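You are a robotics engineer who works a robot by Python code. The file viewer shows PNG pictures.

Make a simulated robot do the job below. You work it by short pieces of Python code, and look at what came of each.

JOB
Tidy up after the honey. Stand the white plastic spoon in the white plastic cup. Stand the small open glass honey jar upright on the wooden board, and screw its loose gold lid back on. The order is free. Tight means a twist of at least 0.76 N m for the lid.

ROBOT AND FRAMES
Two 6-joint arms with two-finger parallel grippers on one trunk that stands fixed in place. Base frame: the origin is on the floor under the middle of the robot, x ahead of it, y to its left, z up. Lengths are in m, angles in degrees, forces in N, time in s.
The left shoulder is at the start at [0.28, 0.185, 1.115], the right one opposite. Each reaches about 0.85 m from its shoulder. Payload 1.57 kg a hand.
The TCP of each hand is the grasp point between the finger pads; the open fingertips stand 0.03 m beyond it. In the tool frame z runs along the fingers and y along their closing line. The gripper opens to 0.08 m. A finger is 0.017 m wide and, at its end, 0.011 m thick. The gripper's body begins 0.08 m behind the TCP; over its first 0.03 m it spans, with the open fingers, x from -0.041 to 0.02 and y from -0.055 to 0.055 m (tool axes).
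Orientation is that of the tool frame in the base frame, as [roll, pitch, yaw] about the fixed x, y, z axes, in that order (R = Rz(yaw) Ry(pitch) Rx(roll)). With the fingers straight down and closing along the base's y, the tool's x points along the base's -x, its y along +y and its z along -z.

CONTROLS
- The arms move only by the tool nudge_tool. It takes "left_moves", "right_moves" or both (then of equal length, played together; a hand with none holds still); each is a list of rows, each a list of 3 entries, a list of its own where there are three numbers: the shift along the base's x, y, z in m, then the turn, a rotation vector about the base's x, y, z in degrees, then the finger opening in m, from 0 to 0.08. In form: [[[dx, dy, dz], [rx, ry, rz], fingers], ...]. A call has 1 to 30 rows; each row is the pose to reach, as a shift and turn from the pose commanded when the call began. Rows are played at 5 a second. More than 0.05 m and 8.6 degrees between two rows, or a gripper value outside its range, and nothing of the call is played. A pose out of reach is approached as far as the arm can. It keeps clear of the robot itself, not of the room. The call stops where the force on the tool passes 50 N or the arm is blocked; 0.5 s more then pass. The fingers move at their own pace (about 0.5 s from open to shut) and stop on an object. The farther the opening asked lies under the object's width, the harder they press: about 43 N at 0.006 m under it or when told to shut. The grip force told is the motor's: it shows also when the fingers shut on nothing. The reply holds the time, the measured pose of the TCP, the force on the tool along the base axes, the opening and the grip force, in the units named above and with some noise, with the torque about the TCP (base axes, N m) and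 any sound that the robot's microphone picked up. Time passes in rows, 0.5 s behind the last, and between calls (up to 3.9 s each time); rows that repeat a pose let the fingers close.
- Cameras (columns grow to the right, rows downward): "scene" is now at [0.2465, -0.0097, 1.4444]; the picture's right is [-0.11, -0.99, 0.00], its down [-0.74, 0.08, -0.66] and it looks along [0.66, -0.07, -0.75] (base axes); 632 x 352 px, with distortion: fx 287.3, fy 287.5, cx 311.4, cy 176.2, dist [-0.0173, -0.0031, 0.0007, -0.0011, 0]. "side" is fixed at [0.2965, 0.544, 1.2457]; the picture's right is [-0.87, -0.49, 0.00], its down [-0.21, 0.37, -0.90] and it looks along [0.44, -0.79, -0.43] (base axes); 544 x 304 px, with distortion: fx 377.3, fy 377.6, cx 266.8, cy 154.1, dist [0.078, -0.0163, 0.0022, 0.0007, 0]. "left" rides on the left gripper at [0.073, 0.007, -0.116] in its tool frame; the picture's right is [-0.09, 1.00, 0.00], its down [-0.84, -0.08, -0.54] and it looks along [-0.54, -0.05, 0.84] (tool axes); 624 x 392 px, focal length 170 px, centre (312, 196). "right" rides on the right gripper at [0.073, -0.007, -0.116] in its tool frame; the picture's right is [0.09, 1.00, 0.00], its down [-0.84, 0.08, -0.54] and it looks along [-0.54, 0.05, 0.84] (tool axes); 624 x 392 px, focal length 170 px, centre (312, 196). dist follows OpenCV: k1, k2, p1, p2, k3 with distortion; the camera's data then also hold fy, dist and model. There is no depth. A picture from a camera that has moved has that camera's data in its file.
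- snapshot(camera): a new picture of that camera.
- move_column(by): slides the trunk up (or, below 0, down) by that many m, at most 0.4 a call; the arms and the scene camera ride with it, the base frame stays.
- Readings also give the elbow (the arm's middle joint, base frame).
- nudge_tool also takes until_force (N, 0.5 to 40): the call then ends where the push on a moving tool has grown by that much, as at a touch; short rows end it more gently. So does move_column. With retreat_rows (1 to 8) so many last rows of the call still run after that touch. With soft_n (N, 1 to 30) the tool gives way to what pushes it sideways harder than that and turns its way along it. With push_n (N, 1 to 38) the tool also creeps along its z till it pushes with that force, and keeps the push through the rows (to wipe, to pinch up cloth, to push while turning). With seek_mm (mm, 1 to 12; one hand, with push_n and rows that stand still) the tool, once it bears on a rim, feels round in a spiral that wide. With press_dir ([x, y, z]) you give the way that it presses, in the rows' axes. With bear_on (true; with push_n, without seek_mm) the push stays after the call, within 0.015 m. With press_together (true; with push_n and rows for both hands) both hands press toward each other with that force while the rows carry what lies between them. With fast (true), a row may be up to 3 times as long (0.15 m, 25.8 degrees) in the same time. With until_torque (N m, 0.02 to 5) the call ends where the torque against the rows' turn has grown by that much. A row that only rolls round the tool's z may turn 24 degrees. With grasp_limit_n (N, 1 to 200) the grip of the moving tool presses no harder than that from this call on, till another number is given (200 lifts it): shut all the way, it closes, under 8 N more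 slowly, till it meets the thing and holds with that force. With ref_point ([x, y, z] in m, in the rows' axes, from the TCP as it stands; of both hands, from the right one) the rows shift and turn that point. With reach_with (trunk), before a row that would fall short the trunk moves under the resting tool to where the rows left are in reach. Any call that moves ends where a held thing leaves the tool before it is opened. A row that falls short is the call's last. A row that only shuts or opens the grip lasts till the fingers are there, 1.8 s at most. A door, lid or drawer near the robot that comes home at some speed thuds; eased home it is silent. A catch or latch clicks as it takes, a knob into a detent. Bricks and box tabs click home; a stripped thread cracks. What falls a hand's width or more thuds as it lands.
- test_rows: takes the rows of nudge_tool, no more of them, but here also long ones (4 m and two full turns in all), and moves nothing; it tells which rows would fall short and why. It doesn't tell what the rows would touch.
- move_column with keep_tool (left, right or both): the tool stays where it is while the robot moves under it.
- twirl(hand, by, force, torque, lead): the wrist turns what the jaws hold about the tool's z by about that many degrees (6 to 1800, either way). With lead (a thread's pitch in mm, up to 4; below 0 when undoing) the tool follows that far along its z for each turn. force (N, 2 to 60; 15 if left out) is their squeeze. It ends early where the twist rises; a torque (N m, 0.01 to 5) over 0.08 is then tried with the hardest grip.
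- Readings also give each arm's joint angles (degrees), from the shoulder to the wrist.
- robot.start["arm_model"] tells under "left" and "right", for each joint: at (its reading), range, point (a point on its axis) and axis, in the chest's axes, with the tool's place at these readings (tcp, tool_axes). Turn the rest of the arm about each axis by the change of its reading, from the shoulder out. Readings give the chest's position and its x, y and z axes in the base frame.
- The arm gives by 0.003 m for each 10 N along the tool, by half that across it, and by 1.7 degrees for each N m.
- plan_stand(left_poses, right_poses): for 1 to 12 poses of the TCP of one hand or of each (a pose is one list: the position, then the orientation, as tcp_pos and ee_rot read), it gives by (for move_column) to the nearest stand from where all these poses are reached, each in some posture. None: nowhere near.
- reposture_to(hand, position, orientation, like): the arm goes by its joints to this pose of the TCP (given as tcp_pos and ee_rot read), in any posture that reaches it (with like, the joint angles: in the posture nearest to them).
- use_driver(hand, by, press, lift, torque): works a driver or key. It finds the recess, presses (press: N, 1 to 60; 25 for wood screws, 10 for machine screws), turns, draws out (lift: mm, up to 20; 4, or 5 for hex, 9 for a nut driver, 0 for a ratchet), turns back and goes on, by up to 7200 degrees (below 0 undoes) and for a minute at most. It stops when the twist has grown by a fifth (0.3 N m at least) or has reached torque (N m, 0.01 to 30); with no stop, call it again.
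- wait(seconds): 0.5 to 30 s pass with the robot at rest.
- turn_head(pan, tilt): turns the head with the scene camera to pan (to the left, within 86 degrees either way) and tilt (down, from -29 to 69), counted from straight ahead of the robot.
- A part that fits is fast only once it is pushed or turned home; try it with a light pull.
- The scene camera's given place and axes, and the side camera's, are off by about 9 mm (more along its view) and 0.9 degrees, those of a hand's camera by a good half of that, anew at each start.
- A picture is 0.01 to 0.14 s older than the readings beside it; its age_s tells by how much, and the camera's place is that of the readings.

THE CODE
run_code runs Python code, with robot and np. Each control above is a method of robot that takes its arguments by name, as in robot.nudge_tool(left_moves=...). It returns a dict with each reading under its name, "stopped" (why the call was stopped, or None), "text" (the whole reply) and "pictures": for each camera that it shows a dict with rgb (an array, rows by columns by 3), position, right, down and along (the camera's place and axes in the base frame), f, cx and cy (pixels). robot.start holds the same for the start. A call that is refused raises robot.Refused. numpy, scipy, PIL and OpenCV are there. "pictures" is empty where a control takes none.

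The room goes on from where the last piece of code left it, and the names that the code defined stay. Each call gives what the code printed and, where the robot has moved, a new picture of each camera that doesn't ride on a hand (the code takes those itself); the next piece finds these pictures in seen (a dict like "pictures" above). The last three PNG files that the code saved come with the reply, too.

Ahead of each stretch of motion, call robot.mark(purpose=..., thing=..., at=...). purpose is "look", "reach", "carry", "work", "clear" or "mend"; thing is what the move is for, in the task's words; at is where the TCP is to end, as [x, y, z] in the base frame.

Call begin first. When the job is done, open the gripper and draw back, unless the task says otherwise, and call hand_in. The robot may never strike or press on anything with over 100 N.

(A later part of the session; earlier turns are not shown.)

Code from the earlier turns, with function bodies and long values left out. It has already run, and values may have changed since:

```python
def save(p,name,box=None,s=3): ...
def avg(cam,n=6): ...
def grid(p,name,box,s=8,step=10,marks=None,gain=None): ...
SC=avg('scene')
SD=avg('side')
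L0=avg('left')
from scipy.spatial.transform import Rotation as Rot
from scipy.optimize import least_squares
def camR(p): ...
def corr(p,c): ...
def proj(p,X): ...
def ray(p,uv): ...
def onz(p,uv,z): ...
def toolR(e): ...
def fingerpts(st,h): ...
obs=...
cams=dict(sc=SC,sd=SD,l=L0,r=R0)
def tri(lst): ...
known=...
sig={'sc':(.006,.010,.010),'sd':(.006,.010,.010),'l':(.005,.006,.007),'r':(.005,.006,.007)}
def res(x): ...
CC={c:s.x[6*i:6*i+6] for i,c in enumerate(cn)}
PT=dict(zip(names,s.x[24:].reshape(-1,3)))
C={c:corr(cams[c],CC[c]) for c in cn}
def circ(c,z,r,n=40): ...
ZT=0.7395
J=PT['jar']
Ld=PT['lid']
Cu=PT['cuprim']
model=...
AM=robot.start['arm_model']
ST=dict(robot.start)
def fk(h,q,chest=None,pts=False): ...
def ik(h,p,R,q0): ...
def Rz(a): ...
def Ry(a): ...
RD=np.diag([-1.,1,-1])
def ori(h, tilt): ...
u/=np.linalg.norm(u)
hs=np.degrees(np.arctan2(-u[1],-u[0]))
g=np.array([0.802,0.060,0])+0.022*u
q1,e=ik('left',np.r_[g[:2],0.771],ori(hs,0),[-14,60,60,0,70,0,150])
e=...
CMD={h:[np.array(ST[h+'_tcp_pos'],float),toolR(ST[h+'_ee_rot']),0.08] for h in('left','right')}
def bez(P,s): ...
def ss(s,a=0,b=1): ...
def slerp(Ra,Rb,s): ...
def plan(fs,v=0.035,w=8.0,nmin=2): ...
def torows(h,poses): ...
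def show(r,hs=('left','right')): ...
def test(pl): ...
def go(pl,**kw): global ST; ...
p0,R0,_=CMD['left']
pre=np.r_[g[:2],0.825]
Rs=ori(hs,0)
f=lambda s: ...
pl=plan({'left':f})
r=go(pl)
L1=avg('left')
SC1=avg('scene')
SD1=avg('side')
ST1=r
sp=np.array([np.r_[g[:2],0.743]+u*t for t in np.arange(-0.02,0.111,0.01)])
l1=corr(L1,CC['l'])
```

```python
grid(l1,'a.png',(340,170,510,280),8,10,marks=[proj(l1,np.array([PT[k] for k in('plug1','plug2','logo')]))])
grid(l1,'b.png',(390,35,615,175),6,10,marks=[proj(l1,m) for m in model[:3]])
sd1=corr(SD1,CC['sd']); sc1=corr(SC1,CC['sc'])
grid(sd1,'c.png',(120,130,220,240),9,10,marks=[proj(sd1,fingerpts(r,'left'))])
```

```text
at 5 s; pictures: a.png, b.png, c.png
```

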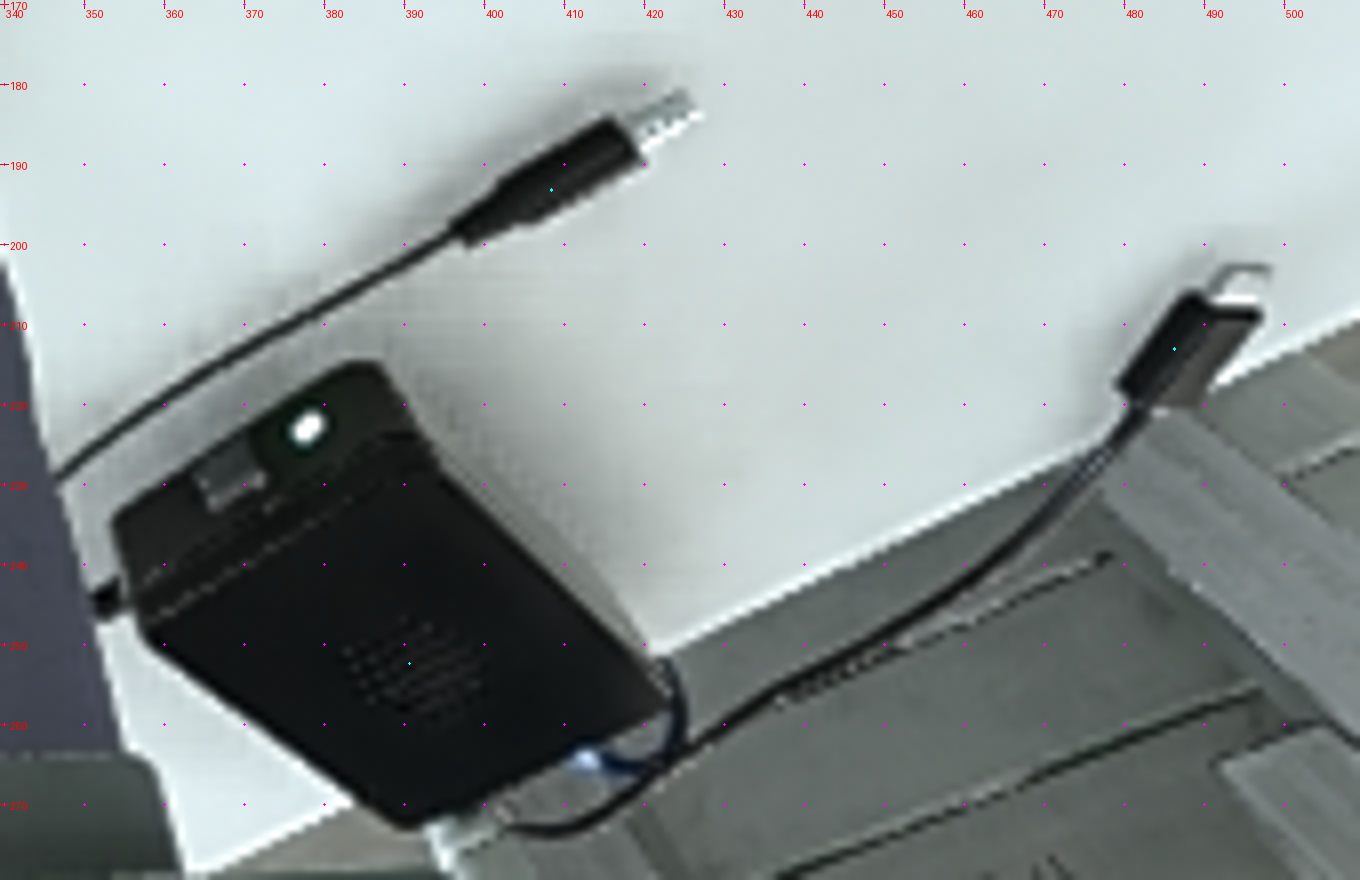

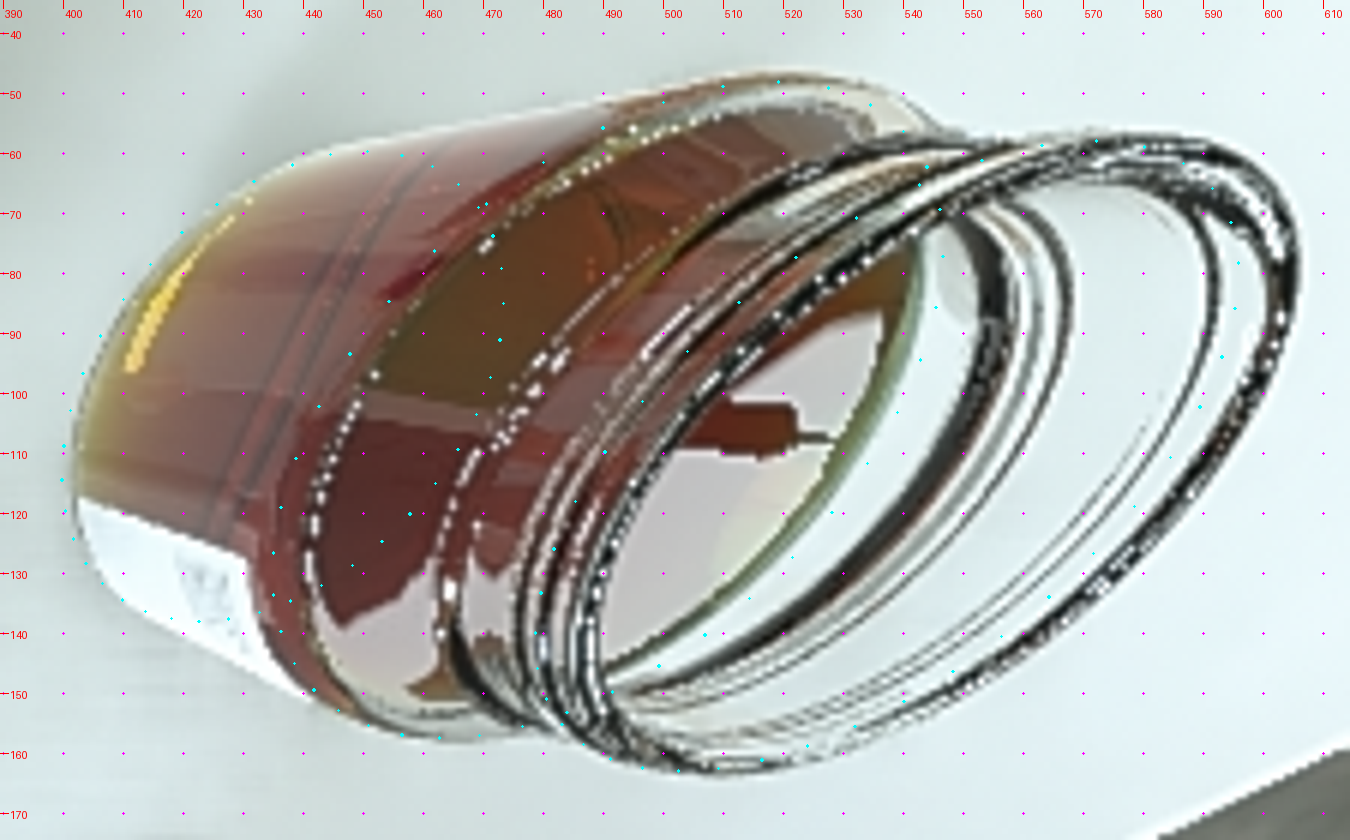

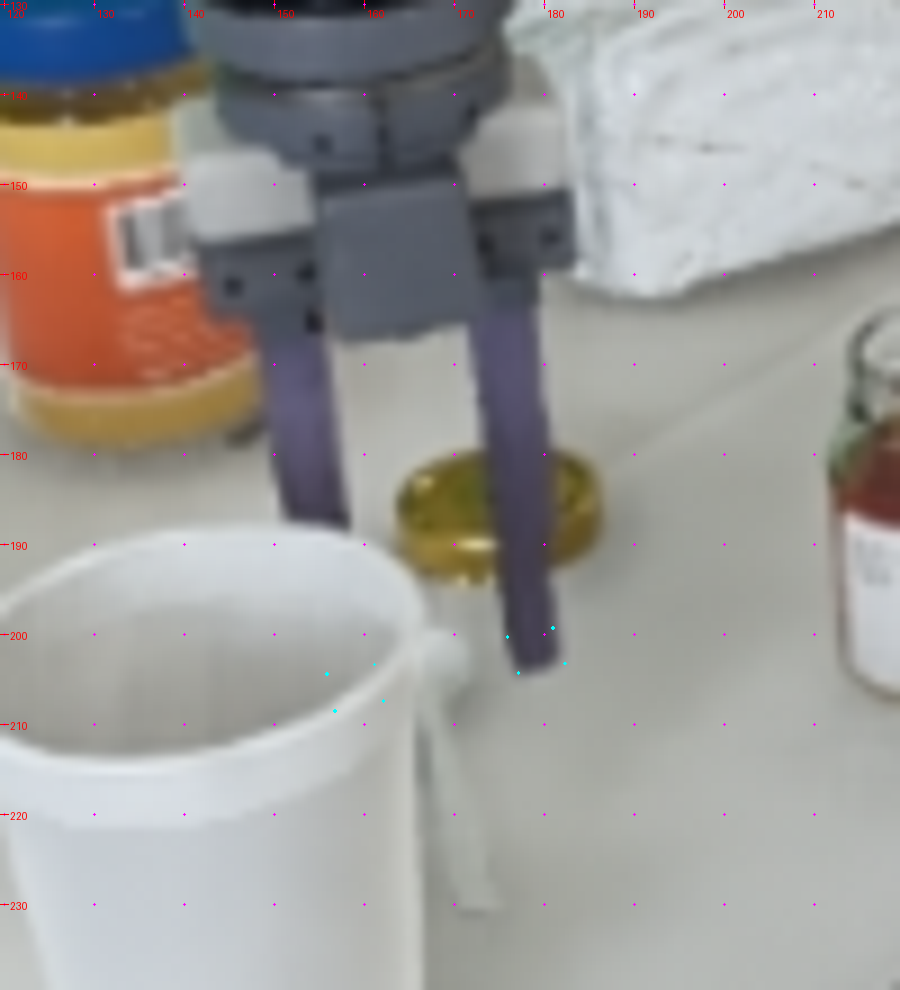

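```python
views=dict(sc=('sc',SC),sd=('sd',SD),l=('l',L0),r=('r',R0 if isinstance(R0,dict) else cams['r']),l1=('l',L1))
obs['spend']['l1']=(304.3,175.3); obs['plug1']['l1']=(409.3,191.9); obs['plug2']['l1']=(488,213.2); obs['logo']['l1']=(391,253)
obs['m2n']=dict(l1=(299.3,216.8),sc=(252.7,206.3),l=(303,175.7)); obs['m2f']=dict(l1=(282,201.5),sc=(254.3,196.7))
obs['spbowl']['l1']=(292.2,68)
F1=fingerpts(ST1,'left')
known+= [('l1',F1[2],(316.2,169.3)),('l1',F1[6],(280.8,173.2)),('l1',F1[4],(283.8,187.7)),('sd',F1[0],(176.5,204.4)),('sd',F1[1],(181.7,203.3))]
# circles: name -> (centre point name, radius guess, [(view, pixels)])
circs={'jar':('jar',0.0265,[('l1',[(606,79),(602,66),(593,58.3),(581,56.7),(562,59.5),(604,93),(597,108),(585,124),(570,138),(550,150.5),(530,159.5),(510,163.5),(492,159),(484,145),(486,127),(495,108),(510,89),(530,74)])])}
def BA(verbose=True,extra=None):
    global CC,PT,RAD,V
    names=list(obs); cn=['sc','sd','l','r']; hv=[v for v in views if views[v][0] in 'lr']; kc=list(circs)
    nP=3*len(names)
    def unpack(x):
        cc={c:x[6*i:6*i+6] for i,c in enumerate(cn)}
        P=dict(zip(names,x[24:24+nP].reshape(-1,3))); rad=dict(zip(kc,x[24+nP:24+nP+len(kc)])); dv=dict(zip(hv,x[24+nP+len(kc):].reshape(-1,6)))
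        return cc,P,rad,dv,{v:corr(p,cc[c]+dv.get(v,0)) for v,(c,p) in views.items()}
    def res(x):
        cc,P,rad,dv,Vv=unpack(x); r=[]
        for c in cn:
            a,b,g_=sig[c]; r+=list(cc[c]/np.array([a,a,b,g_,g_,g_]))
        for v in hv: r+=list(dv[v]/np.array([.0005]*3+[.002]*3))
        for v in views:
            ks=[k for k in names if v in obs[k]]; kn=[(X,uv) for c,X,uv in known if c==v]
            if ks or kn:
                X=np.array([P[k] for k in ks]+[a for a,b in kn]); U=np.array([obs[k][v] for k in ks]+[b for a,b in kn])
                w=np.array([(0.9 if k[0]=='b' or k in('cuprim','spbowl') else 0.4)*(2 if v not in cn else 1) for k in ks]+[0.7]*len(kn))
                r+=list(((proj(Vv[v],X)-U)/w[:,None]).ravel())
        for k,(pn,_,lst) in circs.items():
            for v,px in lst:
                X=onz(Vv[v],px,P[pn][2]); d=X-P[pn]; Y=P[pn]+d/np.linalg.norm(d,axis=1)[:,None]*rad[k]
                e=proj(Vv[v],Y)-px; t=proj(Vv[v],Y+np.cross([0,0,1e-3],d))-proj(Vv[v],Y); t/=np.linalg.norm(t,axis=1)[:,None]
                r+=list((e[:,0]*t[:,1]-e[:,1]*t[:,0])/1.5)
        for k in('stain','m2n','m2f'): r.append((P[k][2]-P['mark'][2])/0.0005)
        if extra: r+=extra(P,rad)
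        return np.array(r)
    Vv={v:corr(p,CC[c]) for v,(c,p) in views.items()}
    x0=np.r_[np.concatenate([CC[c] for c in cn]),np.concatenate([PT[k] if k in PT else tri([(Vv[c],uv) for c,uv in obs[k].items()]) for k in names]),[circs[k][1] for k in kc],np.zeros(6*len(hv))]
    s=least_squares(res,x0,x_scale=0.01,max_nfev=15)
    CC,PT,RAD,dv,V=unpack(s.x)
    sd=np.sqrt(np.diag(np.linalg.pinv(s.jac.T@s.jac)))[24:24+nP].reshape(-1,3)
    print(s.cost,len(s.fun),RAD)
    for c in cn: print(c,(CC[c][:3]*1000).round(1),np.degrees(CC[c][3:]).round(2))
    if verbose:
        for (k,X),e in zip(PT.items(),sd): print(k,X.round(4),(e*1000).round(1),{c:(proj(V[c],X)[0]-uv).round(1).tolist() for c,uv in obs[k].items()})
BA()
for z in (0.742,0.746): print(onz(V['l1'],[(300.5,175.3),(308.2,175.3),(295.4,93),(290,41.3),(277,65),(307.3,68)],z).round(4))
```

```text
38.217236050534 231 {'jar': np.float64(0.026937424488436675)}
sc [-4.5 -4.2 -7.9] [-0.56 -0.06 -0.29]
sd [-0.9 -0.5 -2.3] [-0.25  0.2   0.03]
l [11.2 -3.5  5. ] [-0.5   0.17 -0.03]
r [-1.3 -0.6 -1. ] [-0.15  0.29 -0.25]
plug1 [ 0.6884 -0.0228  0.7451] [0.8 0.7 1.1] {'sc': [0.5, 0.1], 'sd': [-0.6, 0.2], 'l': [-0.0, -0.2], 'r': [-0.0, 0.0], 'l1': [0.3, 0.7]}
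plug2 [ 0.5726 -0.0871  0.743 ] [0.8 0.8 1. ] {'sc': [0.2, -0.1], 'sd': [-0.1, 0.2], 'l': [0.1, -0.2], 'r': [0.0, 0.3], 'l1': [0.2, 0.1]}
logo [0.6292 0.0484 0.7683] [0.7 0.7 1. ] {'sc': [0.4, -0.1], 'sd': [-0.3, 0.4], 'l': [-0.2, 0.3], 'r': [0.6, -0.2], 'l1': [0.7, -0.2]}
cuprim [0.7756 0.1522 0.8762] [1.7 1.2 1.8] {'sc': [-0.4, 0.2], 'sd': [0.7, -0.0], 'l': [0.7, 0.8], 'r': [-0.4, -0.1]}
lid [ 0.9198 -0.0795  0.7509] [2.1 1.5 2.2] {'sc': [0.1, 0.0], 'sd': [0.0, -0.1], 'l': [0.2, 0.0]}
jar [ 0.7654 -0.0926  0.8335] [0.8 0.7 0.8] {'sc': [0.1, -0.3], 'sd': [0.3, -0.1]}
spend [0.8029 0.059  0.7416] [0.8 0.7 1.2] {'sc': [-0.1, -0.0], 'sd': [0.4, 0.0], 'l': [0.4, 0.3], 'l1': [-0.2, -0.2]}
spbowl [ 0.8847 -0.011   0.7473] [1.6 1.3 4.3] {'sc': [-0.3, 0.0], 'l': [-0.3, -0.1], 'l1': [-0.1, -0.1]}
bNL [ 0.6531 -0.3531  0.7565] [1.8 2.3 2.7] {'sc': [-0.1, 0.3], 'sd': [-0.2, 1.2], 'l': [-1.1, 0.4], 'r': [0.3, 0.7]}
bFL [ 0.8761 -0.4448  0.7583] [3.3 3.3 3.4] {'sc': [0.4, 0.3], 'sd': [-0.2, -0.9], 'l': [0.7, -0.7], 'r': [-0.0, 0.2]}
bFR [ 0.7416 -0.7719  0.7588] [2.8 4.9 3.6] {'sd': [-0.2, 0.1], 'l': [-0.1, -0.0], 'r': [-0.1, 0.5], 'sc': [-0.0, 0.5]}
bNR [ 0.5178 -0.6783  0.7598] [2.3 4.6 4.7] {'sd': [-0.4, -0.1], 'r': [-0.0, -0.3]}
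stain [ 0.6379 -0.8267  0.7393] [1.6 2.6 1.4] {'sc': [-0.4, -0.1], 'sd': [0.1, -0.0], 'r': [-0.2, -0.1]}
mark [ 1.0271 -0.0979  0.7393] [1.8 1.3 1.4] {'sc': [-0.0, -0.0], 'sd': [0.1, -0.2], 'l': [0.1, -0.1]}
m2n [0.7596 0.1158 0.7393] [0.9 0.9 1.4] {'l1': [-0.6, 0.3], 'sc': [0.1, 0.4], 'l': [-0.2, 0.2]}
m2f [0.7959 0.1117 0.7394] [1.  1.1 1.4] {'l1': [-0.4, -0.0], 'sc': [0.1, 0.2]}
[[ 0.806   0.0623  0.742 ]
 [ 0.7992  0.0554  0.742 ]
 [ 0.8701  0.0014  0.742 ]
 [ 0.8986 -0.0231  0.742 ]
 [ 0.8962 -0.0028  0.742 ]
 [ 0.8756 -0.0206  0.742 ]]
[[ 0.8072  0.0607  0.746 ]
 [ 0.8006  0.054   0.746 ]
 [ 0.87    0.0011  0.746 ]
 [ 0.8979 -0.0229  0.746 ]
 [ 0.8956 -0.003   0.746 ]
 [ 0.8754 -0.0205  0.746 ]]
at 5 s; pictures: none, as the robot has not moved
```

```python
u=np.array([0.0951,-0.0818,0]); u/=np.linalg.norm(u); hs=np.degrees(np.arctan2(-u[1],-u[0]))
g=np.array([0.8029,0.0588,0])+0.017*u
def line(h,p1,R1=None,f1=None):
    p0,Ra,f0=CMD[h]; Rb=Ra if R1 is None else R1; fb=f0 if f1 is None else f1; p1=np.array(p1,float)
    return lambda s:(p0+(p1-p0)*s,slerp(Ra,Rb,s),fb)
CMD['left'][0]=np.array(ST['left_tcp_pos']); CMD['left'][1]=toolR(ST['left_ee_rot'])
r=go(plan({'left':line('left',np.r_[g[:2],0.774],ori(hs,0))},v=0.02))
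p,R,f=CMD['left']
r=go({'left':[(p-[0,0,0.0008*k],R,f) for k in range(1,11)]},until_force=3)
print(r['text'][:300])
L2=avg('left',3); l2=corr(L2,CC['l'])
grid(l2,'a.png',(220,0,400,230),4,10,marks=[proj(l2,fingerpts(r,'left'))])
```

```text
t 6.4 stopped None chest [0.2794, 0.0003, 1.1139]
left tcp_pos=[0.8148, 0.05, 0.7743] ee_rot=[-179.9, -0.1, -40.5] wrist_force=[-0.9, -0.1, 0.6] ft_torque=[0.04, 0.02, 0.01] width=0.0315 gripper_force=0.0 joint angles=[-14.2, 71.8, 0.0, 64.3, 0.0, 43.7, 153.6]
{"left joints allow a turn about the tool's z of": [320.0, -10.0]}
t 8.6 stopped stopped in row 8 (left hand): the force on the tool changed by as much as was asked; the commanded pose now lies on the row's line, as far along as the tool got chest [0.2794, 0.0002, 1.1139]
left tcp_pos=[0.816, 0.0514, 0.7686] ee_rot=[-180.0, -0.1, -40.5] wrist_force=[-0.4, -0.2, 0.2] ft_torque=[0.0, 0.04, 0.01] width=0.0316 gripper_force=0.3 joint angles=[-14.2, 72.3, 0.0, 63.8, 0.1, 43.7, 153.6]
{"left joints allow a turn about the tool's z of": [320.0, -20.0], 'stopped in row 8 (left hand)': "the force on the tool changed by as much as was asked; the commanded pose now lies on the row's line, as far along as the tool got"}
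time: 8.6
left_tcp_pos: [0.816, 0.0514, 0.7686]
left_ee_rot: [-180.0, -0.1, -40.5]
left_wrist_force: [-0.4, -0.2, 0.2]
left_ft_torque: [0.0, 0.04, 0.01]
left_width: 0.0316
left_gripper_force: 0.3
left_joint angles: [-14.2, 72.3, 0.0, 63.8, 0.1, 43.7, 153.6]
left_elbow: [0.5941, 0.1052, 1.1814]
right
at 9 s; pictures: scene, side, a.png
```

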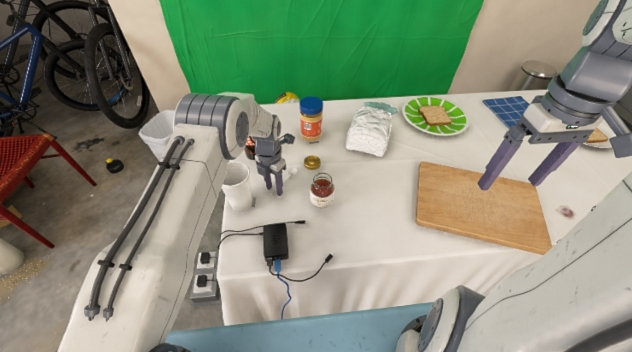

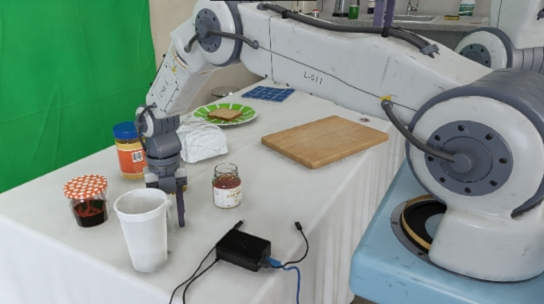

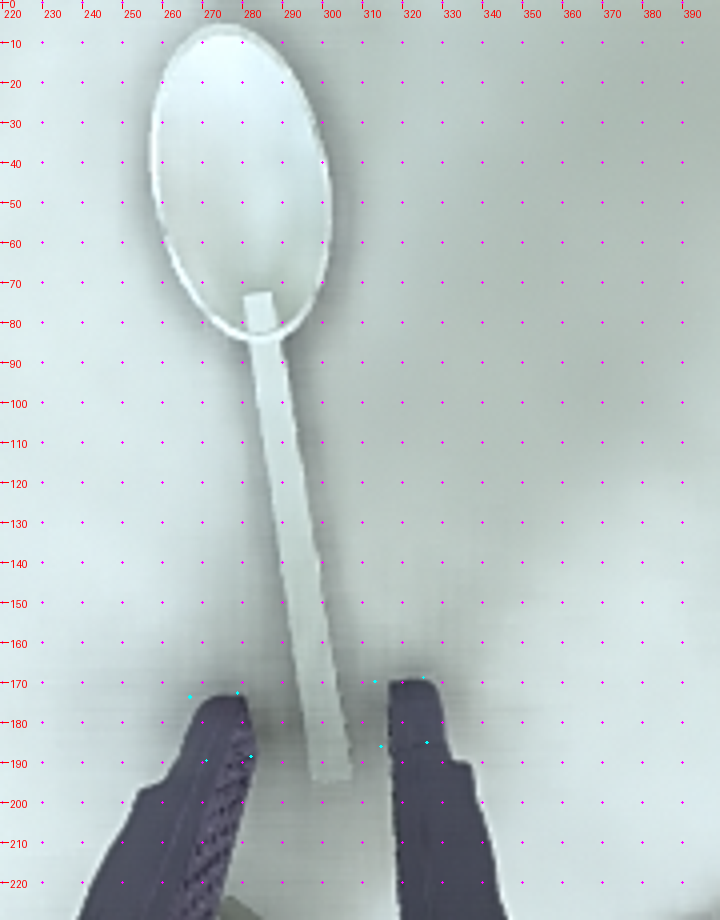

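```python
MOUNT={}
for h,p in (('left',cams['l']),('right',cams['r'])):
    t,R=fk(h,AM[h]['at'],robot.start['chest position']); MOUNT[h]=(R.T@(p['position']-t),R.T@camR(p)); print(h,MOUNT[h][0].round(4))
def tcp_from_cam(h,p):
    R=camR(p)@MOUNT[h][1].T; return p['position']-R@MOUNT[h][0],R
def eul(R): return Rot.from_matrix(R).as_euler('xyz',degrees=True).round(2)
for p,s_ in((L1,ST1),(L2,ST)):
    t,R=tcp_from_cam('left',p); t2,R2=fk('left',s_['left_joint angles']); print(t.round(4),eul(R),t2.round(4),eul(R2))
p,R,f=CMD['left']
r=go({'left':[(p,R,0.0)]},grasp_limit_n=15)
L3=avg('left',3); l3=corr(L3,CC['l']); t,R=tcp_from_cam('left',L3); print(t.round(4),eul(R))
grid(l3,'a.png',(220,0,400,230),4,10)
```

```text
left [ 0.0734  0.0053 -0.1174]
right [ 0.0732 -0.007  -0.1175]
[0.8187 0.0442 0.8236] [ 1.7989e+02  6.0000e-02 -3.9450e+01] [0.8194 0.0453 0.8241] [ 1.7984e+02  1.5000e-01 -3.9440e+01]
[0.8142 0.0481 0.7693] [180.    -0.21 -40.52] [0.8145 0.0496 0.7698] [-179.98   -0.21  -40.54]
t 10.4 stopped None chest [0.2794, 0.0003, 1.114]
left tcp_pos=[0.8159, 0.0513, 0.7687] ee_rot=[-179.7, -0.5, -40.6] wrist_force=[-0.6, 0.2, 1.7] ft_torque=[-0.01, 0.0, 0.0] width=0.0092 gripper_force=13.3 joint angles=[-14.2, 72.0, 0.0, 64.6, 0.0, 42.9, 153.7]
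{'left_mean force': [-0.04, 0.01, 0.52], 'right_mean force': [0.0, 0.07, 0.07], "left joints allow a turn about the tool's z of": [320.0, -20.0]}
[0.813  0.0488 0.7698] [-179.7    -0.57  -40.54]
at 10 s; pictures: scene, side, a.png
```

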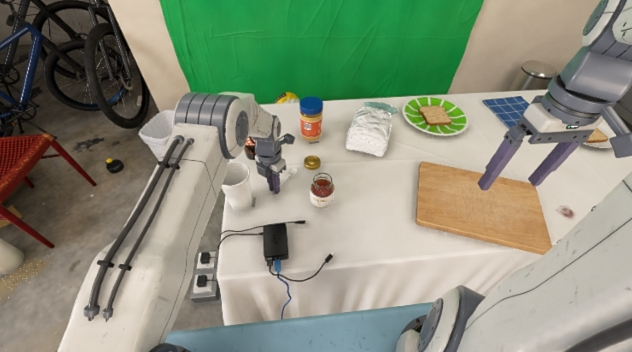

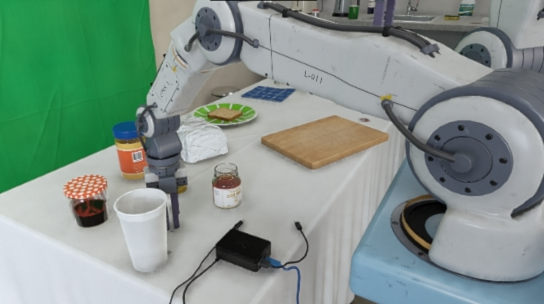

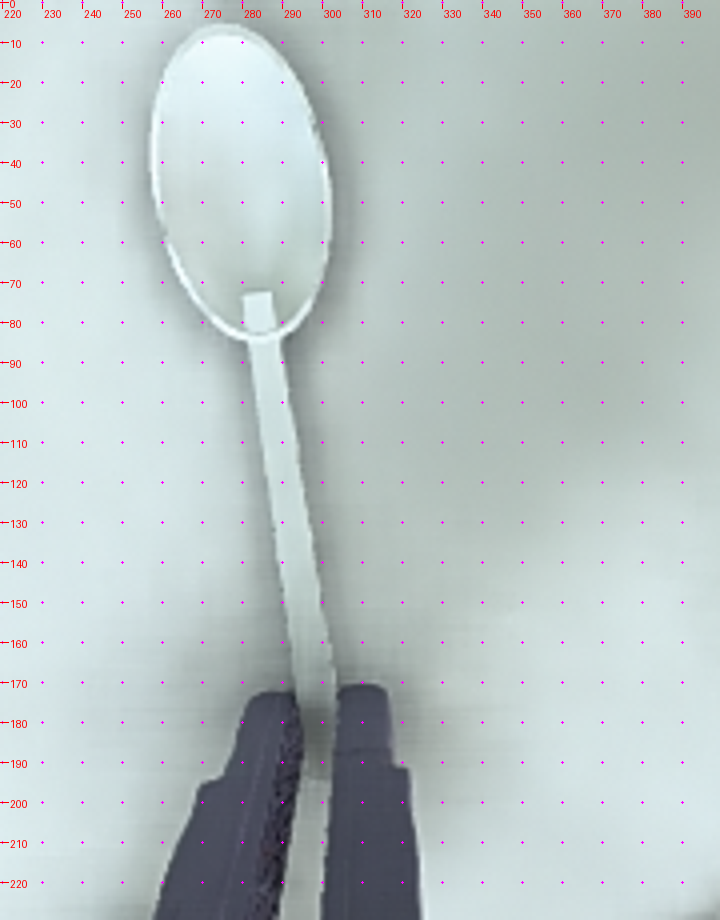

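```python
Cu=PT['cuprim']; J=PT['jar']; Ld=PT['lid']; ZT=0.739
def hv(h): return np.array([np.cos(np.radians(h)),np.sin(np.radians(h)),0])
TIP=np.array([0.109,0,0.022])
def box(lo,hi,n=4): return np.array(np.meshgrid(*[np.linspace(a,b,n) for a,b in zip(lo,hi)])).reshape(3,-1).T
def handpts(w,side=1):
    o=[box((-.02,-.043,-.12),(.02,.043,-.08),6),box((-.041,-.02,-.12),(0,.02,-.08)),box((.058,.007*side-.016,-.145),(.098,.007*side+.016,-.107)),box((.03,-.01,-.16),(.085,.02,-.13),3)]
    for s in(1,-1):
        o+=[box((-.0085,s*w/2,0),(.0085,s*(w/2+.011),.03)),np.array([[x,s*y,z] for x in(-.01,.01) for y in(w/2,w/2+.015) for z in np.linspace(-.1,0,21)])]
    o+=[circ((0,0),z,.04,16) for z in(-.13,-.16,-.19,-.22,-.26)]
    return np.concatenate(o)
def dcyl(X,c,r,zt):
    a=np.linalg.norm(X[:,:2]-np.array(c)[:2],axis=1)-r; b=X[:,2]-zt
    return np.where((a>0)&(b>0),np.hypot(a,b),np.maximum(a,b)).min()
def dbox(X,lo,hi): return np.linalg.norm(np.maximum(np.maximum(np.array(lo)-X,X-np.array(hi)),0),axis=1).min()
def clear(p,R,w,ex=None,side=1):
    H=handpts(w,side); 
    if ex is not None: H=np.r_[H,ex]
    X=H@R.T+p
    return dict(cup=dcyl(X,Cu,.045,.877),jar=dcyl(X,J,.035,.834),pb=dcyl(X,(1.073,-.092),.043,.877),jam=dcyl(X,(.985,.116),.043,.83),box=dbox(X,(.55,.018,0),(.678,.085,.77)),tab=X[:,2].min()-ZT)
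spp=np.array([[x,y,z] for x in np.linspace(-.017,.109,10) for y in(-.013,.013) for z in(.022,.03)])
hc=8
Ra=ori(hc,64); pa=np.r_[Cu[:2],0.897]-0.012*hv(hc)-Ra@TIP
p0,Rc,_=CMD['left']
qa,e=ik('left',pa,Ra,[-10,30,0,135,15,-50,0]); qb,e2=ik('left',pa+[0.01,0,0.06],ori(hc,58),qa)
q0,_=ik('left',p0,Rc,ST['left_joint angles']); qu,_=ik('left',p0+[0.012,-0.008,0.13],Rc,q0); qv,_=ik('left',p0+[0.012,-0.008,0.24],Rc,qu)
print(q0.round(1),qu.round(1),qb.round(1),qa.round(1),e,e2)
def f(s):
    q=bez([q0,qu,qv,qb,qa],s); 
    q[4]=q0[4]+(qa[4]-q0[4])*ss(s,0.45,1); q[6]=q0[6]+(qa[6]-q0[6])*ss(s,0.08,1.0)
    return fk('left',q)+(0.0,)
pl=plan({'left':f},w=8.3); print(len(pl['left']),test(pl))
for p,R,_ in pl['left']: print(p.round(3),(p+R@TIP).round(3),{k:round(float(v),3) for k,v in clear(p,R,.009,spp).items() if k in('cup','jar','tab')})
```

```text
[-1.400e+01  7.270e+01  0.000e+00  6.310e+01  1.000e-01  4.410e+01
  1.535e+02] [-14.5  59.6   0.   62.8   0.   57.5 154. ] [ -9.8  20.7   0.  126.3  33.7 -27.8 -20.9] [-10.7  32.    0.  132.3  22.4 -49.2  -6.6] 3.7282869017291903e-05 0.00014480503473301523
23 every row is in reach
[0.819 0.05  0.782] [ 0.902 -0.021  0.76 ] {'cup': 0.02, 'jar': 0.076, 'tab': 0.013}
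[0.824 0.048 0.809] [ 0.906 -0.023  0.788] {'cup': 0.027, 'jar': 0.089, 'tab': 0.04}
[0.829 0.046 0.843] [ 0.908 -0.029  0.823] {'cup': 0.053, 'jar': 0.097, 'tab': 0.074}
[0.834 0.045 0.874] [ 0.903 -0.04   0.855] {'cup': 0.059, 'jar': 0.094, 'tab': 0.104}
[0.838 0.045 0.894] [ 0.895 -0.048  0.878] {'cup': 0.063, 'jar': 0.093, 'tab': 0.124}
[0.841 0.046 0.909] [ 0.886 -0.055  0.894] {'cup': 0.064, 'jar': 0.093, 'tab': 0.138}
[0.844 0.047 0.922] [ 0.875 -0.059  0.908] {'cup': 0.065, 'jar': 0.093, 'tab': 0.15}
[0.847 0.047 0.932] [ 0.864 -0.061  0.918] {'cup': 0.069, 'jar': 0.093, 'tab': 0.16}
[0.849 0.049 0.941] [ 0.852 -0.061  0.925] {'cup': 0.073, 'jar': 0.093, 'tab': 0.169}
[0.851 0.05  0.949] [ 0.841 -0.059  0.931] {'cup': 0.079, 'jar': 0.094, 'tab': 0.177}
[0.853 0.051 0.957] [ 0.83  -0.056  0.934] {'cup': 0.085, 'jar': 0.095, 'tab': 0.184}
[0.854 0.051 0.964] [ 0.82  -0.051  0.937] {'cup': 0.092, 'jar': 0.096, 'tab': 0.186}
[0.855 0.052 0.97 ] [ 0.81  -0.044  0.938] {'cup': 0.098, 'jar': 0.096, 'tab': 0.186}
[0.855 0.053 0.977] [ 0.802 -0.036  0.937] {'cup': 0.104, 'jar': 0.097, 'tab': 0.185}
[0.854 0.056 0.984] [ 0.796 -0.026  0.935] {'cup': 0.107, 'jar': 0.099, 'tab': 0.183}
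[0.852 0.06  0.99 ] [ 0.792 -0.012  0.932] {'cup': 0.107, 'jar': 0.103, 'tab': 0.18}
[0.849 0.068 0.996] [0.789 0.005 0.928] {'cup': 0.097, 'jar': 0.109, 'tab': 0.177}
[0.844 0.079 1.002] [0.787 0.025 0.923] {'cup': 0.08, 'jar': 0.116, 'tab': 0.173}
[0.836 0.093 1.008] [0.785 0.051 0.919] {'cup': 0.056, 'jar': 0.13, 'tab': 0.17}
[0.825 0.111 1.012] [0.782 0.08  0.915] {'cup': 0.034, 'jar': 0.149, 'tab': 0.168}
[0.812 0.131 1.015] [0.776 0.112 0.911] {'cup': 0.028, 'jar': 0.175, 'tab': 0.166}
[0.799 0.147 1.012] [0.768 0.139 0.906] {'cup': 0.024, 'jar': 0.197, 'tab': 0.162}
[0.791 0.154 1.005] [0.764 0.151 0.897] {'cup': 0.016, 'jar': 0.205, 'tab': 0.154}
at 10 s; pictures: scene, side
```

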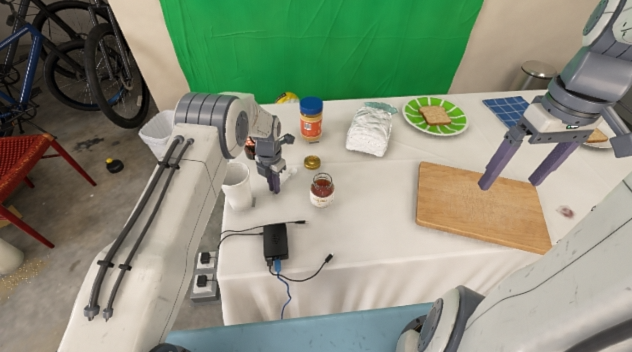

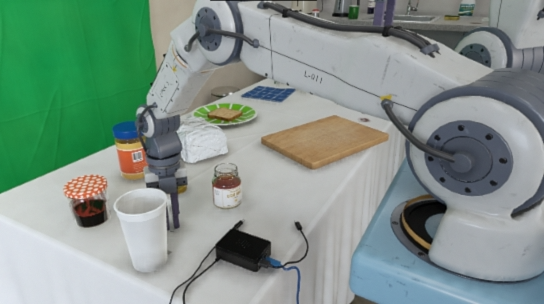

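```python
pa=pa+[0,0,0.008]
qa,e=ik('left',pa,Ra,qa); qb,e2=ik('left',pa+[0.01,0,0.06],ori(hc,58),qa)
def f(s):
    q=bez([q0,qu,qv,qb,qa],s); 
    q[4]=q0[4]+(qa[4]-q0[4])*ss(s,0.3,1); q[6]=q0[6]+(qa[6]-q0[6])*ss(s,0.08,1.0)
    return fk('left',q)+(0.0,)
pl=plan({'left':f},w=8.3); print(len(pl['left']),test(pl))
robot.mark(purpose='carry',thing='white plastic spoon',at=[0.768,0.151,0.883])
r=go(pl)
L4=avg('left',3); l4=corr(L4,CC['l']); sd4=corr(avg('side',3),CC['sd']); sc4=corr(avg('scene',3),CC['sc'])
t=np.array(r['left_tcp_pos']); R=toolR(r['left_ee_rot']); print(CMD['left'][0],eul(CMD['left'][1]))
cupm=[circ(Cu,Cu[2],.045),circ(Cu,ZT,.030)]
spl=np.array([t+R@np.array([x,0,0.029-0.007*x/.109]) for x in np.linspace(0,.109,10)])
grid(l4,'a.png',(0,0,624,392),2,50,marks=[proj(l4,spl)]+[proj(l4,m) for m in cupm])
grid(sd4,'b.png',(80,70,260,280),5,10,marks=[proj(sd4,spl),proj(sd4,fingerpts(r,'left'))]+[proj(sd4,m) for m in cupm])
```

```text
23 every row is in reach
t 15.6 stopped None chest [0.2794, 0.0003, 1.1139]
left tcp_pos=[0.7896, 0.1523, 1.0138] ee_rot=[-180.0, 63.9, -172.4] wrist_force=[-0.2, -0.2, -0.8] ft_torque=[-0.02, 0.02, 0.0] width=0.0092 gripper_force=12.8 joint angles=[-10.8, 30.0, 0.0, 132.8, 22.7, -47.7, -7.3]
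{"left joints allow a turn about the tool's z of": [160.0, -180.0]}
[0.79142534 0.15443659 1.01261271] [-180.   64. -172.]
at 16 s; pictures: scene, side, a.png, b.png
```

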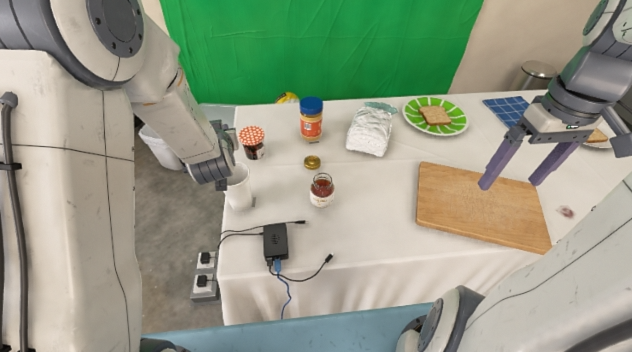

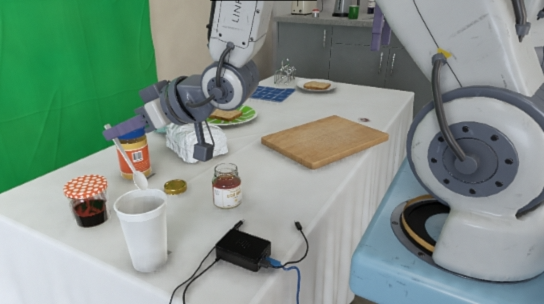

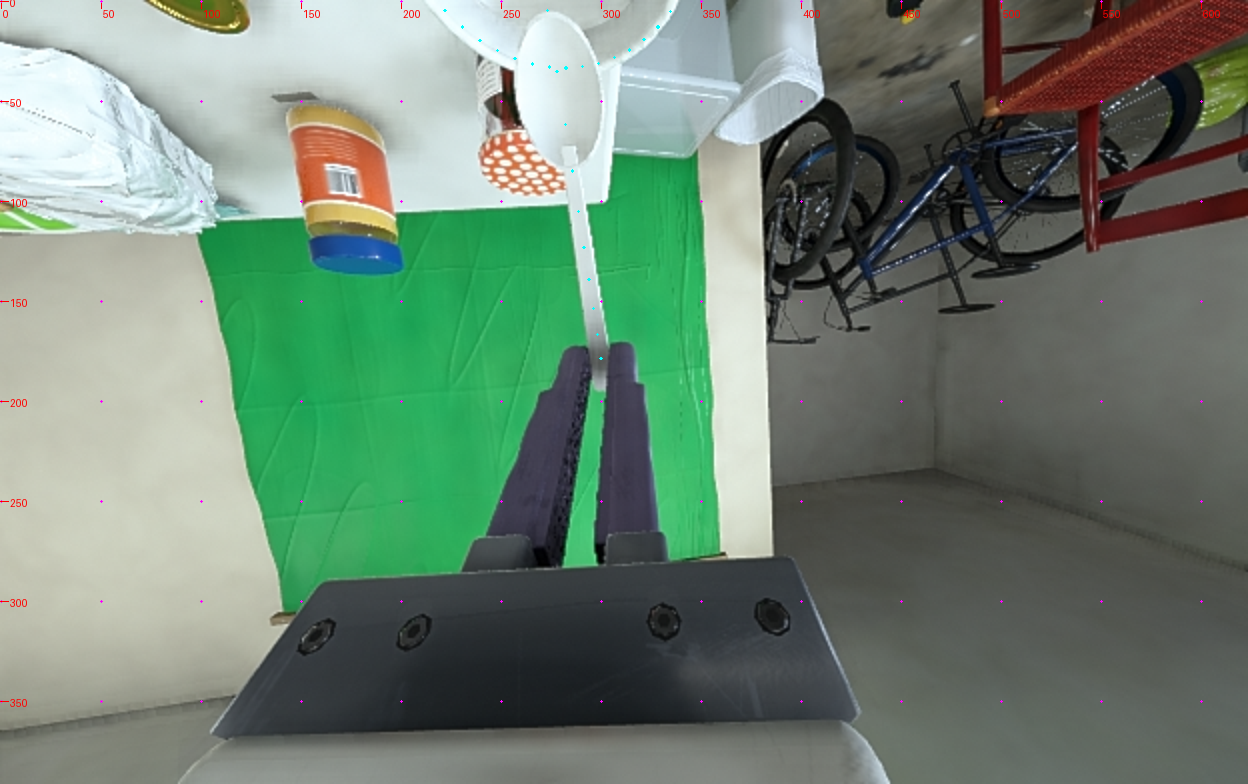

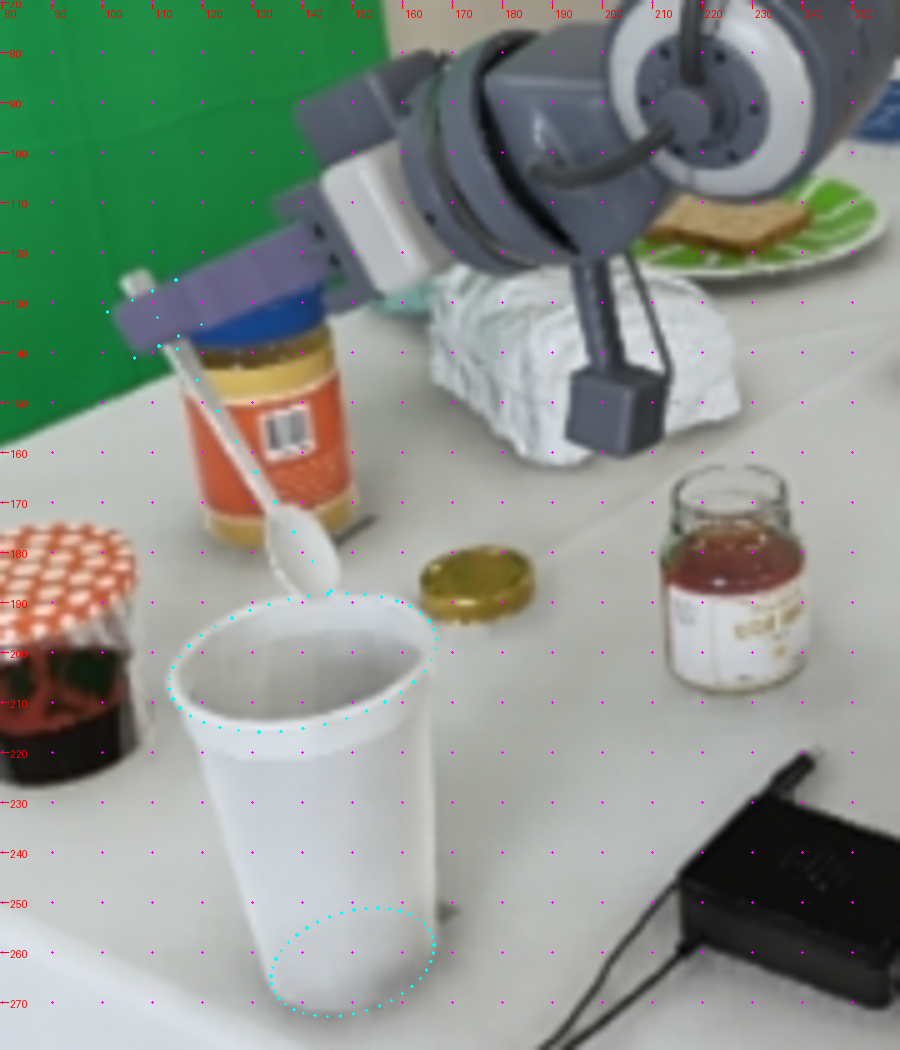

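```python
def sync(h,keepR=True):
    t,R=fk(h,ST[h+'_joint angles']); m=(t+np.array(ST[h+'_tcp_pos']))/2
    print('sync',h,((m-CMD[h][0])*1000).round(1)); CMD[h][0]=m
sync('left')
Rf=ori(hc,71); pf=np.r_[Cu[:2],0.8755]+0.021*hv(hc)-0.03*Rf[:,2]
pl=plan({'left':line('left',pf,Rf)},v=0.024)
for p,R,_ in pl['left']:
    t=p+R@TIP; print((t-np.r_[Cu[:2],0]).round(3))
r=go(pl)
L5=avg('left',3); l5=corr(L5,CC['l']); sd5=corr(avg('side',3),CC['sd'])
grid(l5,'a.png',(0,0,624,392),2,50,marks=[proj(l5,m) for m in cupm])
grid(sd5,'b.png',(90,150,240,280),7,10,marks=[proj(sd5,m) for m in cupm])
```

```text
sync left [-2.2 -1.6  1.2]
[-0.015 -0.003  0.898]
[-0.016 -0.003  0.881]
[-0.017 -0.003  0.861]
[-0.018 -0.003  0.84 ]
[-0.019 -0.003  0.82 ]
[-0.02  -0.003  0.8  ]
[-0.021 -0.003  0.783]
[-0.022 -0.003  0.775]
t 17.6 stopped None chest [0.2793, 0.0003, 1.114]
left tcp_pos=[0.7698, 0.1485, 0.8867] ee_rot=[179.4, 70.9, -172.7] wrist_force=[0.6, 0.2, 0.3] ft_torque=[0.0, -0.03, 0.02] width=0.0092 gripper_force=13.3 joint angles=[-12.9, 59.0, 0.0, 130.5, 19.9, -79.8, 3.2]
{"left joints allow a turn about the tool's z of": [170.0, -170.0]}
at 18 s; pictures: scene, side, a.png, b.png
```

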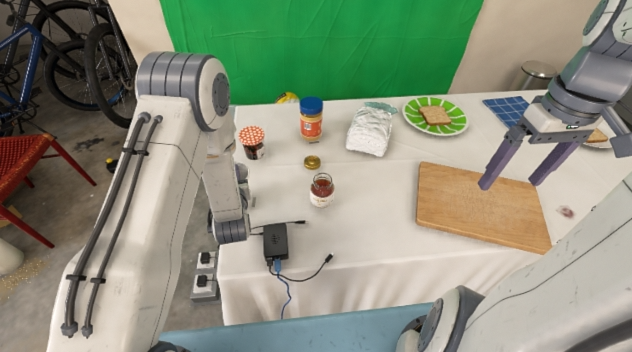

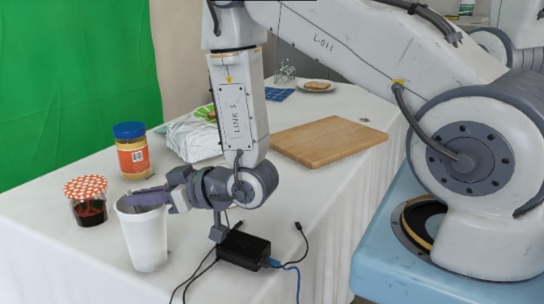

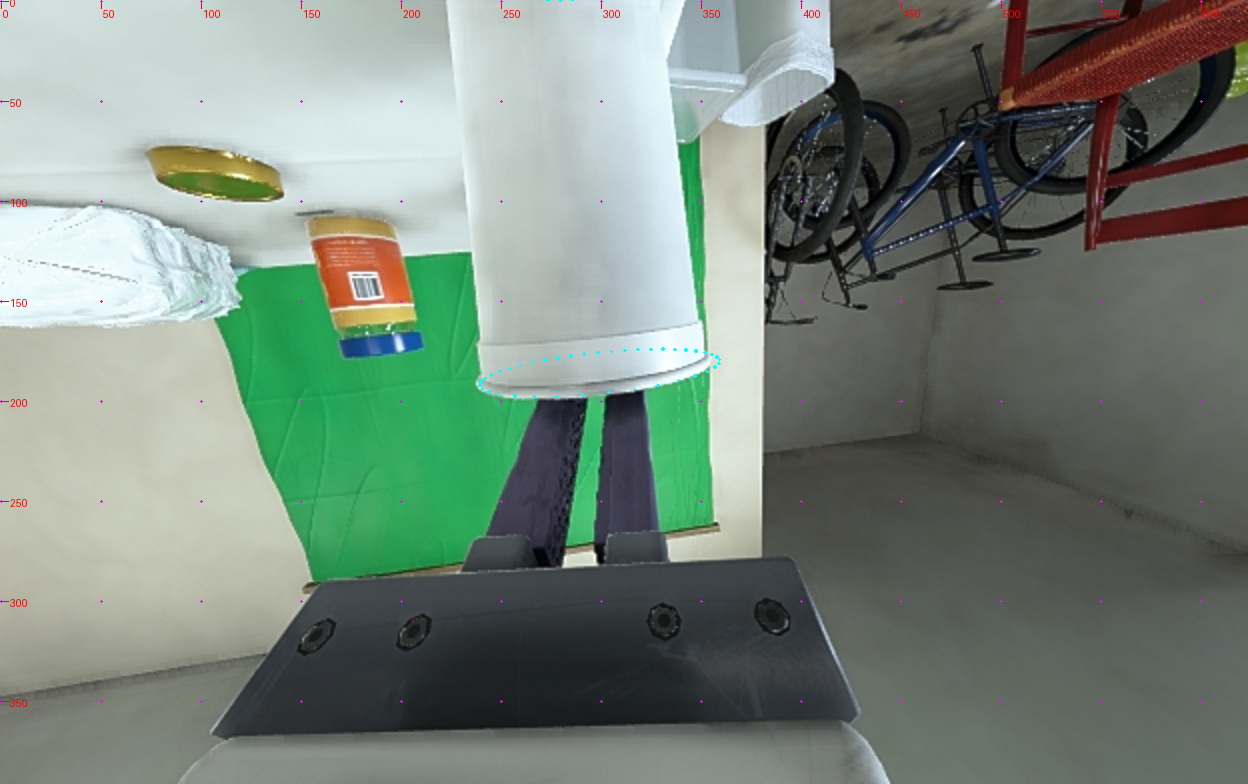

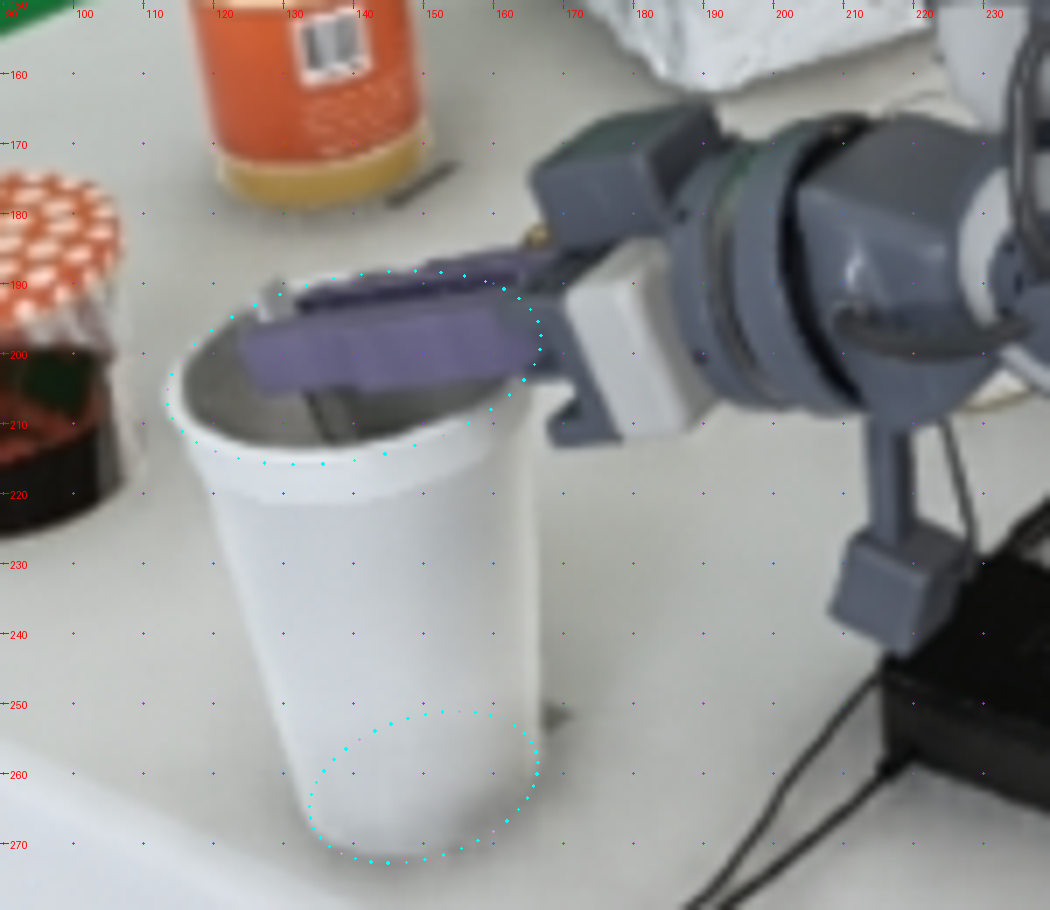

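```python
p,R,_=CMD['left']
robot.mark(purpose='clear',thing='white plastic spoon',at=[0.76,0.148,0.92])
r=go({'left':[(p,R,0.021)]}); print([l for l in r['text'].split('\n') if 'sound' in l or 'heard' in l])
sd6=corr(avg('side',3),CC['sd']); L6=avg('left',3); l6=corr(L6,CC['l'])
t=np.array(r['left_tcp_pos']); R=toolR(r['left_ee_rot'])
cb=box((.058,-.009,-.145),(.098,.023,-.107),2)
grid(sd6,'a.png',(90,150,240,280),7,10,marks=[proj(sd6,cb@R.T+t),proj(sd6,box((-.041,-.018,-.14),(-.015,.018,-.105),2)@R.T+t)])
lidm=[circ(Ld,ZT,.028),circ(Ld,ZT+.013,.028)]
grid(l6,'b.png',(60,60,180,120),11,10,marks=[proj(l6,m) for m in lidm]+[proj(l6,PT['mark'])])
hj=-52; Rj=ori(hj,55); pj=np.r_[J[:2],0.781]-0.014*Rj[:,2]; ppre=pj-0.065*Rj[:,2]
print(clear(pj,Rj,0.08),ik('left',pj,Rj,ST['left_joint angles']))
p0,Ra,_=CMD['left']
f=lambda s:(bez([p0,p0+[-0.012,0,0.06],p0+[-0.03,-0.03,0.05],ppre+[-0.025,0.045,0.075],ppre],s),slerp(Ra,Rj,ss(s,0.15,1.0)),0.021+0.059*ss(s,0.35,0.8))
pl=plan({'left':f},v=0.03); print(len(pl['left']),test(pl))
for p,R,w in pl['left']: print(p.round(3),round(w,3),{k:round(float(v),3) for k,v in clear(p,R,w).items() if k in('cup','jar','box')})
```

```text
t 18.2 stopped None chest [0.2794, 0.0003, 1.1139]
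left tcp_pos=[0.7702, 0.1482, 0.8863] ee_rot=[179.4, 71.0, -172.7] wrist_force=[-0.9, 0.7, 0.3] ft_torque=[-0.04, 0.01, 0.01] width=0.0207 gripper_force=0.1 joint angles=[-13.0, 59.1, 0.0, 130.3, 20.0, -79.8, 3.2]
{'left_mean force': [-0.12, -0.26, 0.05], 'right_mean force': [-0.14, -0.09, 0.11], "left joints allow a turn about the tool's z of": [170.0, -170.0]}
[]
{'cup': np.float64(0.07776237604284013), 'jar': np.float64(0.005000019515521988), 'pb': np.float64(0.21392376578456324), 'jam': np.float64(0.20352102320188692), 'box': np.float64(0.000125848458155442), 'tab': np.float64(0.025859984641926848)} (array([-18.68664943,  68.10057694,   0.        , 105.51107837,
       -36.12036827, -49.74716068,   4.6026235 ]), np.float64(0.0002023756139668632))
12 every row is in reach
[0.766 0.151 0.897] 0.021 {'cup': 0.002, 'jar': 0.183, 'box': 0.079}
[0.757 0.143 0.917] 0.021 {'cup': 0.022, 'jar': 0.189, 'box': 0.095}
[0.747 0.124 0.925] 0.021 {'cup': 0.029, 'jar': 0.176, 'box': 0.106}
[0.74  0.107 0.923] 0.026 {'cup': 0.027, 'jar': 0.154, 'box': 0.109}
[0.734 0.089 0.919] 0.038 {'cup': 0.022, 'jar': 0.13, 'box': 0.11}
[0.728 0.07  0.912] 0.052 {'cup': 0.02, 'jar': 0.105, 'box': 0.108}
[0.724 0.049 0.902] 0.066 {'cup': 0.029, 'jar': 0.082, 'box': 0.103}
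[0.72  0.026 0.89 ] 0.076 {'cup': 0.039, 'jar': 0.063, 'box': 0.094}
[0.718 0.002 0.873] 0.08 {'cup': 0.052, 'jar': 0.046, 'box': 0.081}
[ 0.719 -0.02   0.854] 0.08 {'cup': 0.059, 'jar': 0.029, 'box': 0.063}
[ 0.723 -0.035  0.836] 0.08 {'cup': 0.062, 'jar': 0.022, 'box': 0.047}
[ 0.726 -0.042  0.826] 0.08 {'cup': 0.064, 'jar': 0.018, 'box': 0.037}
at 19 s; pictures: scene, side, a.png, b.png
```

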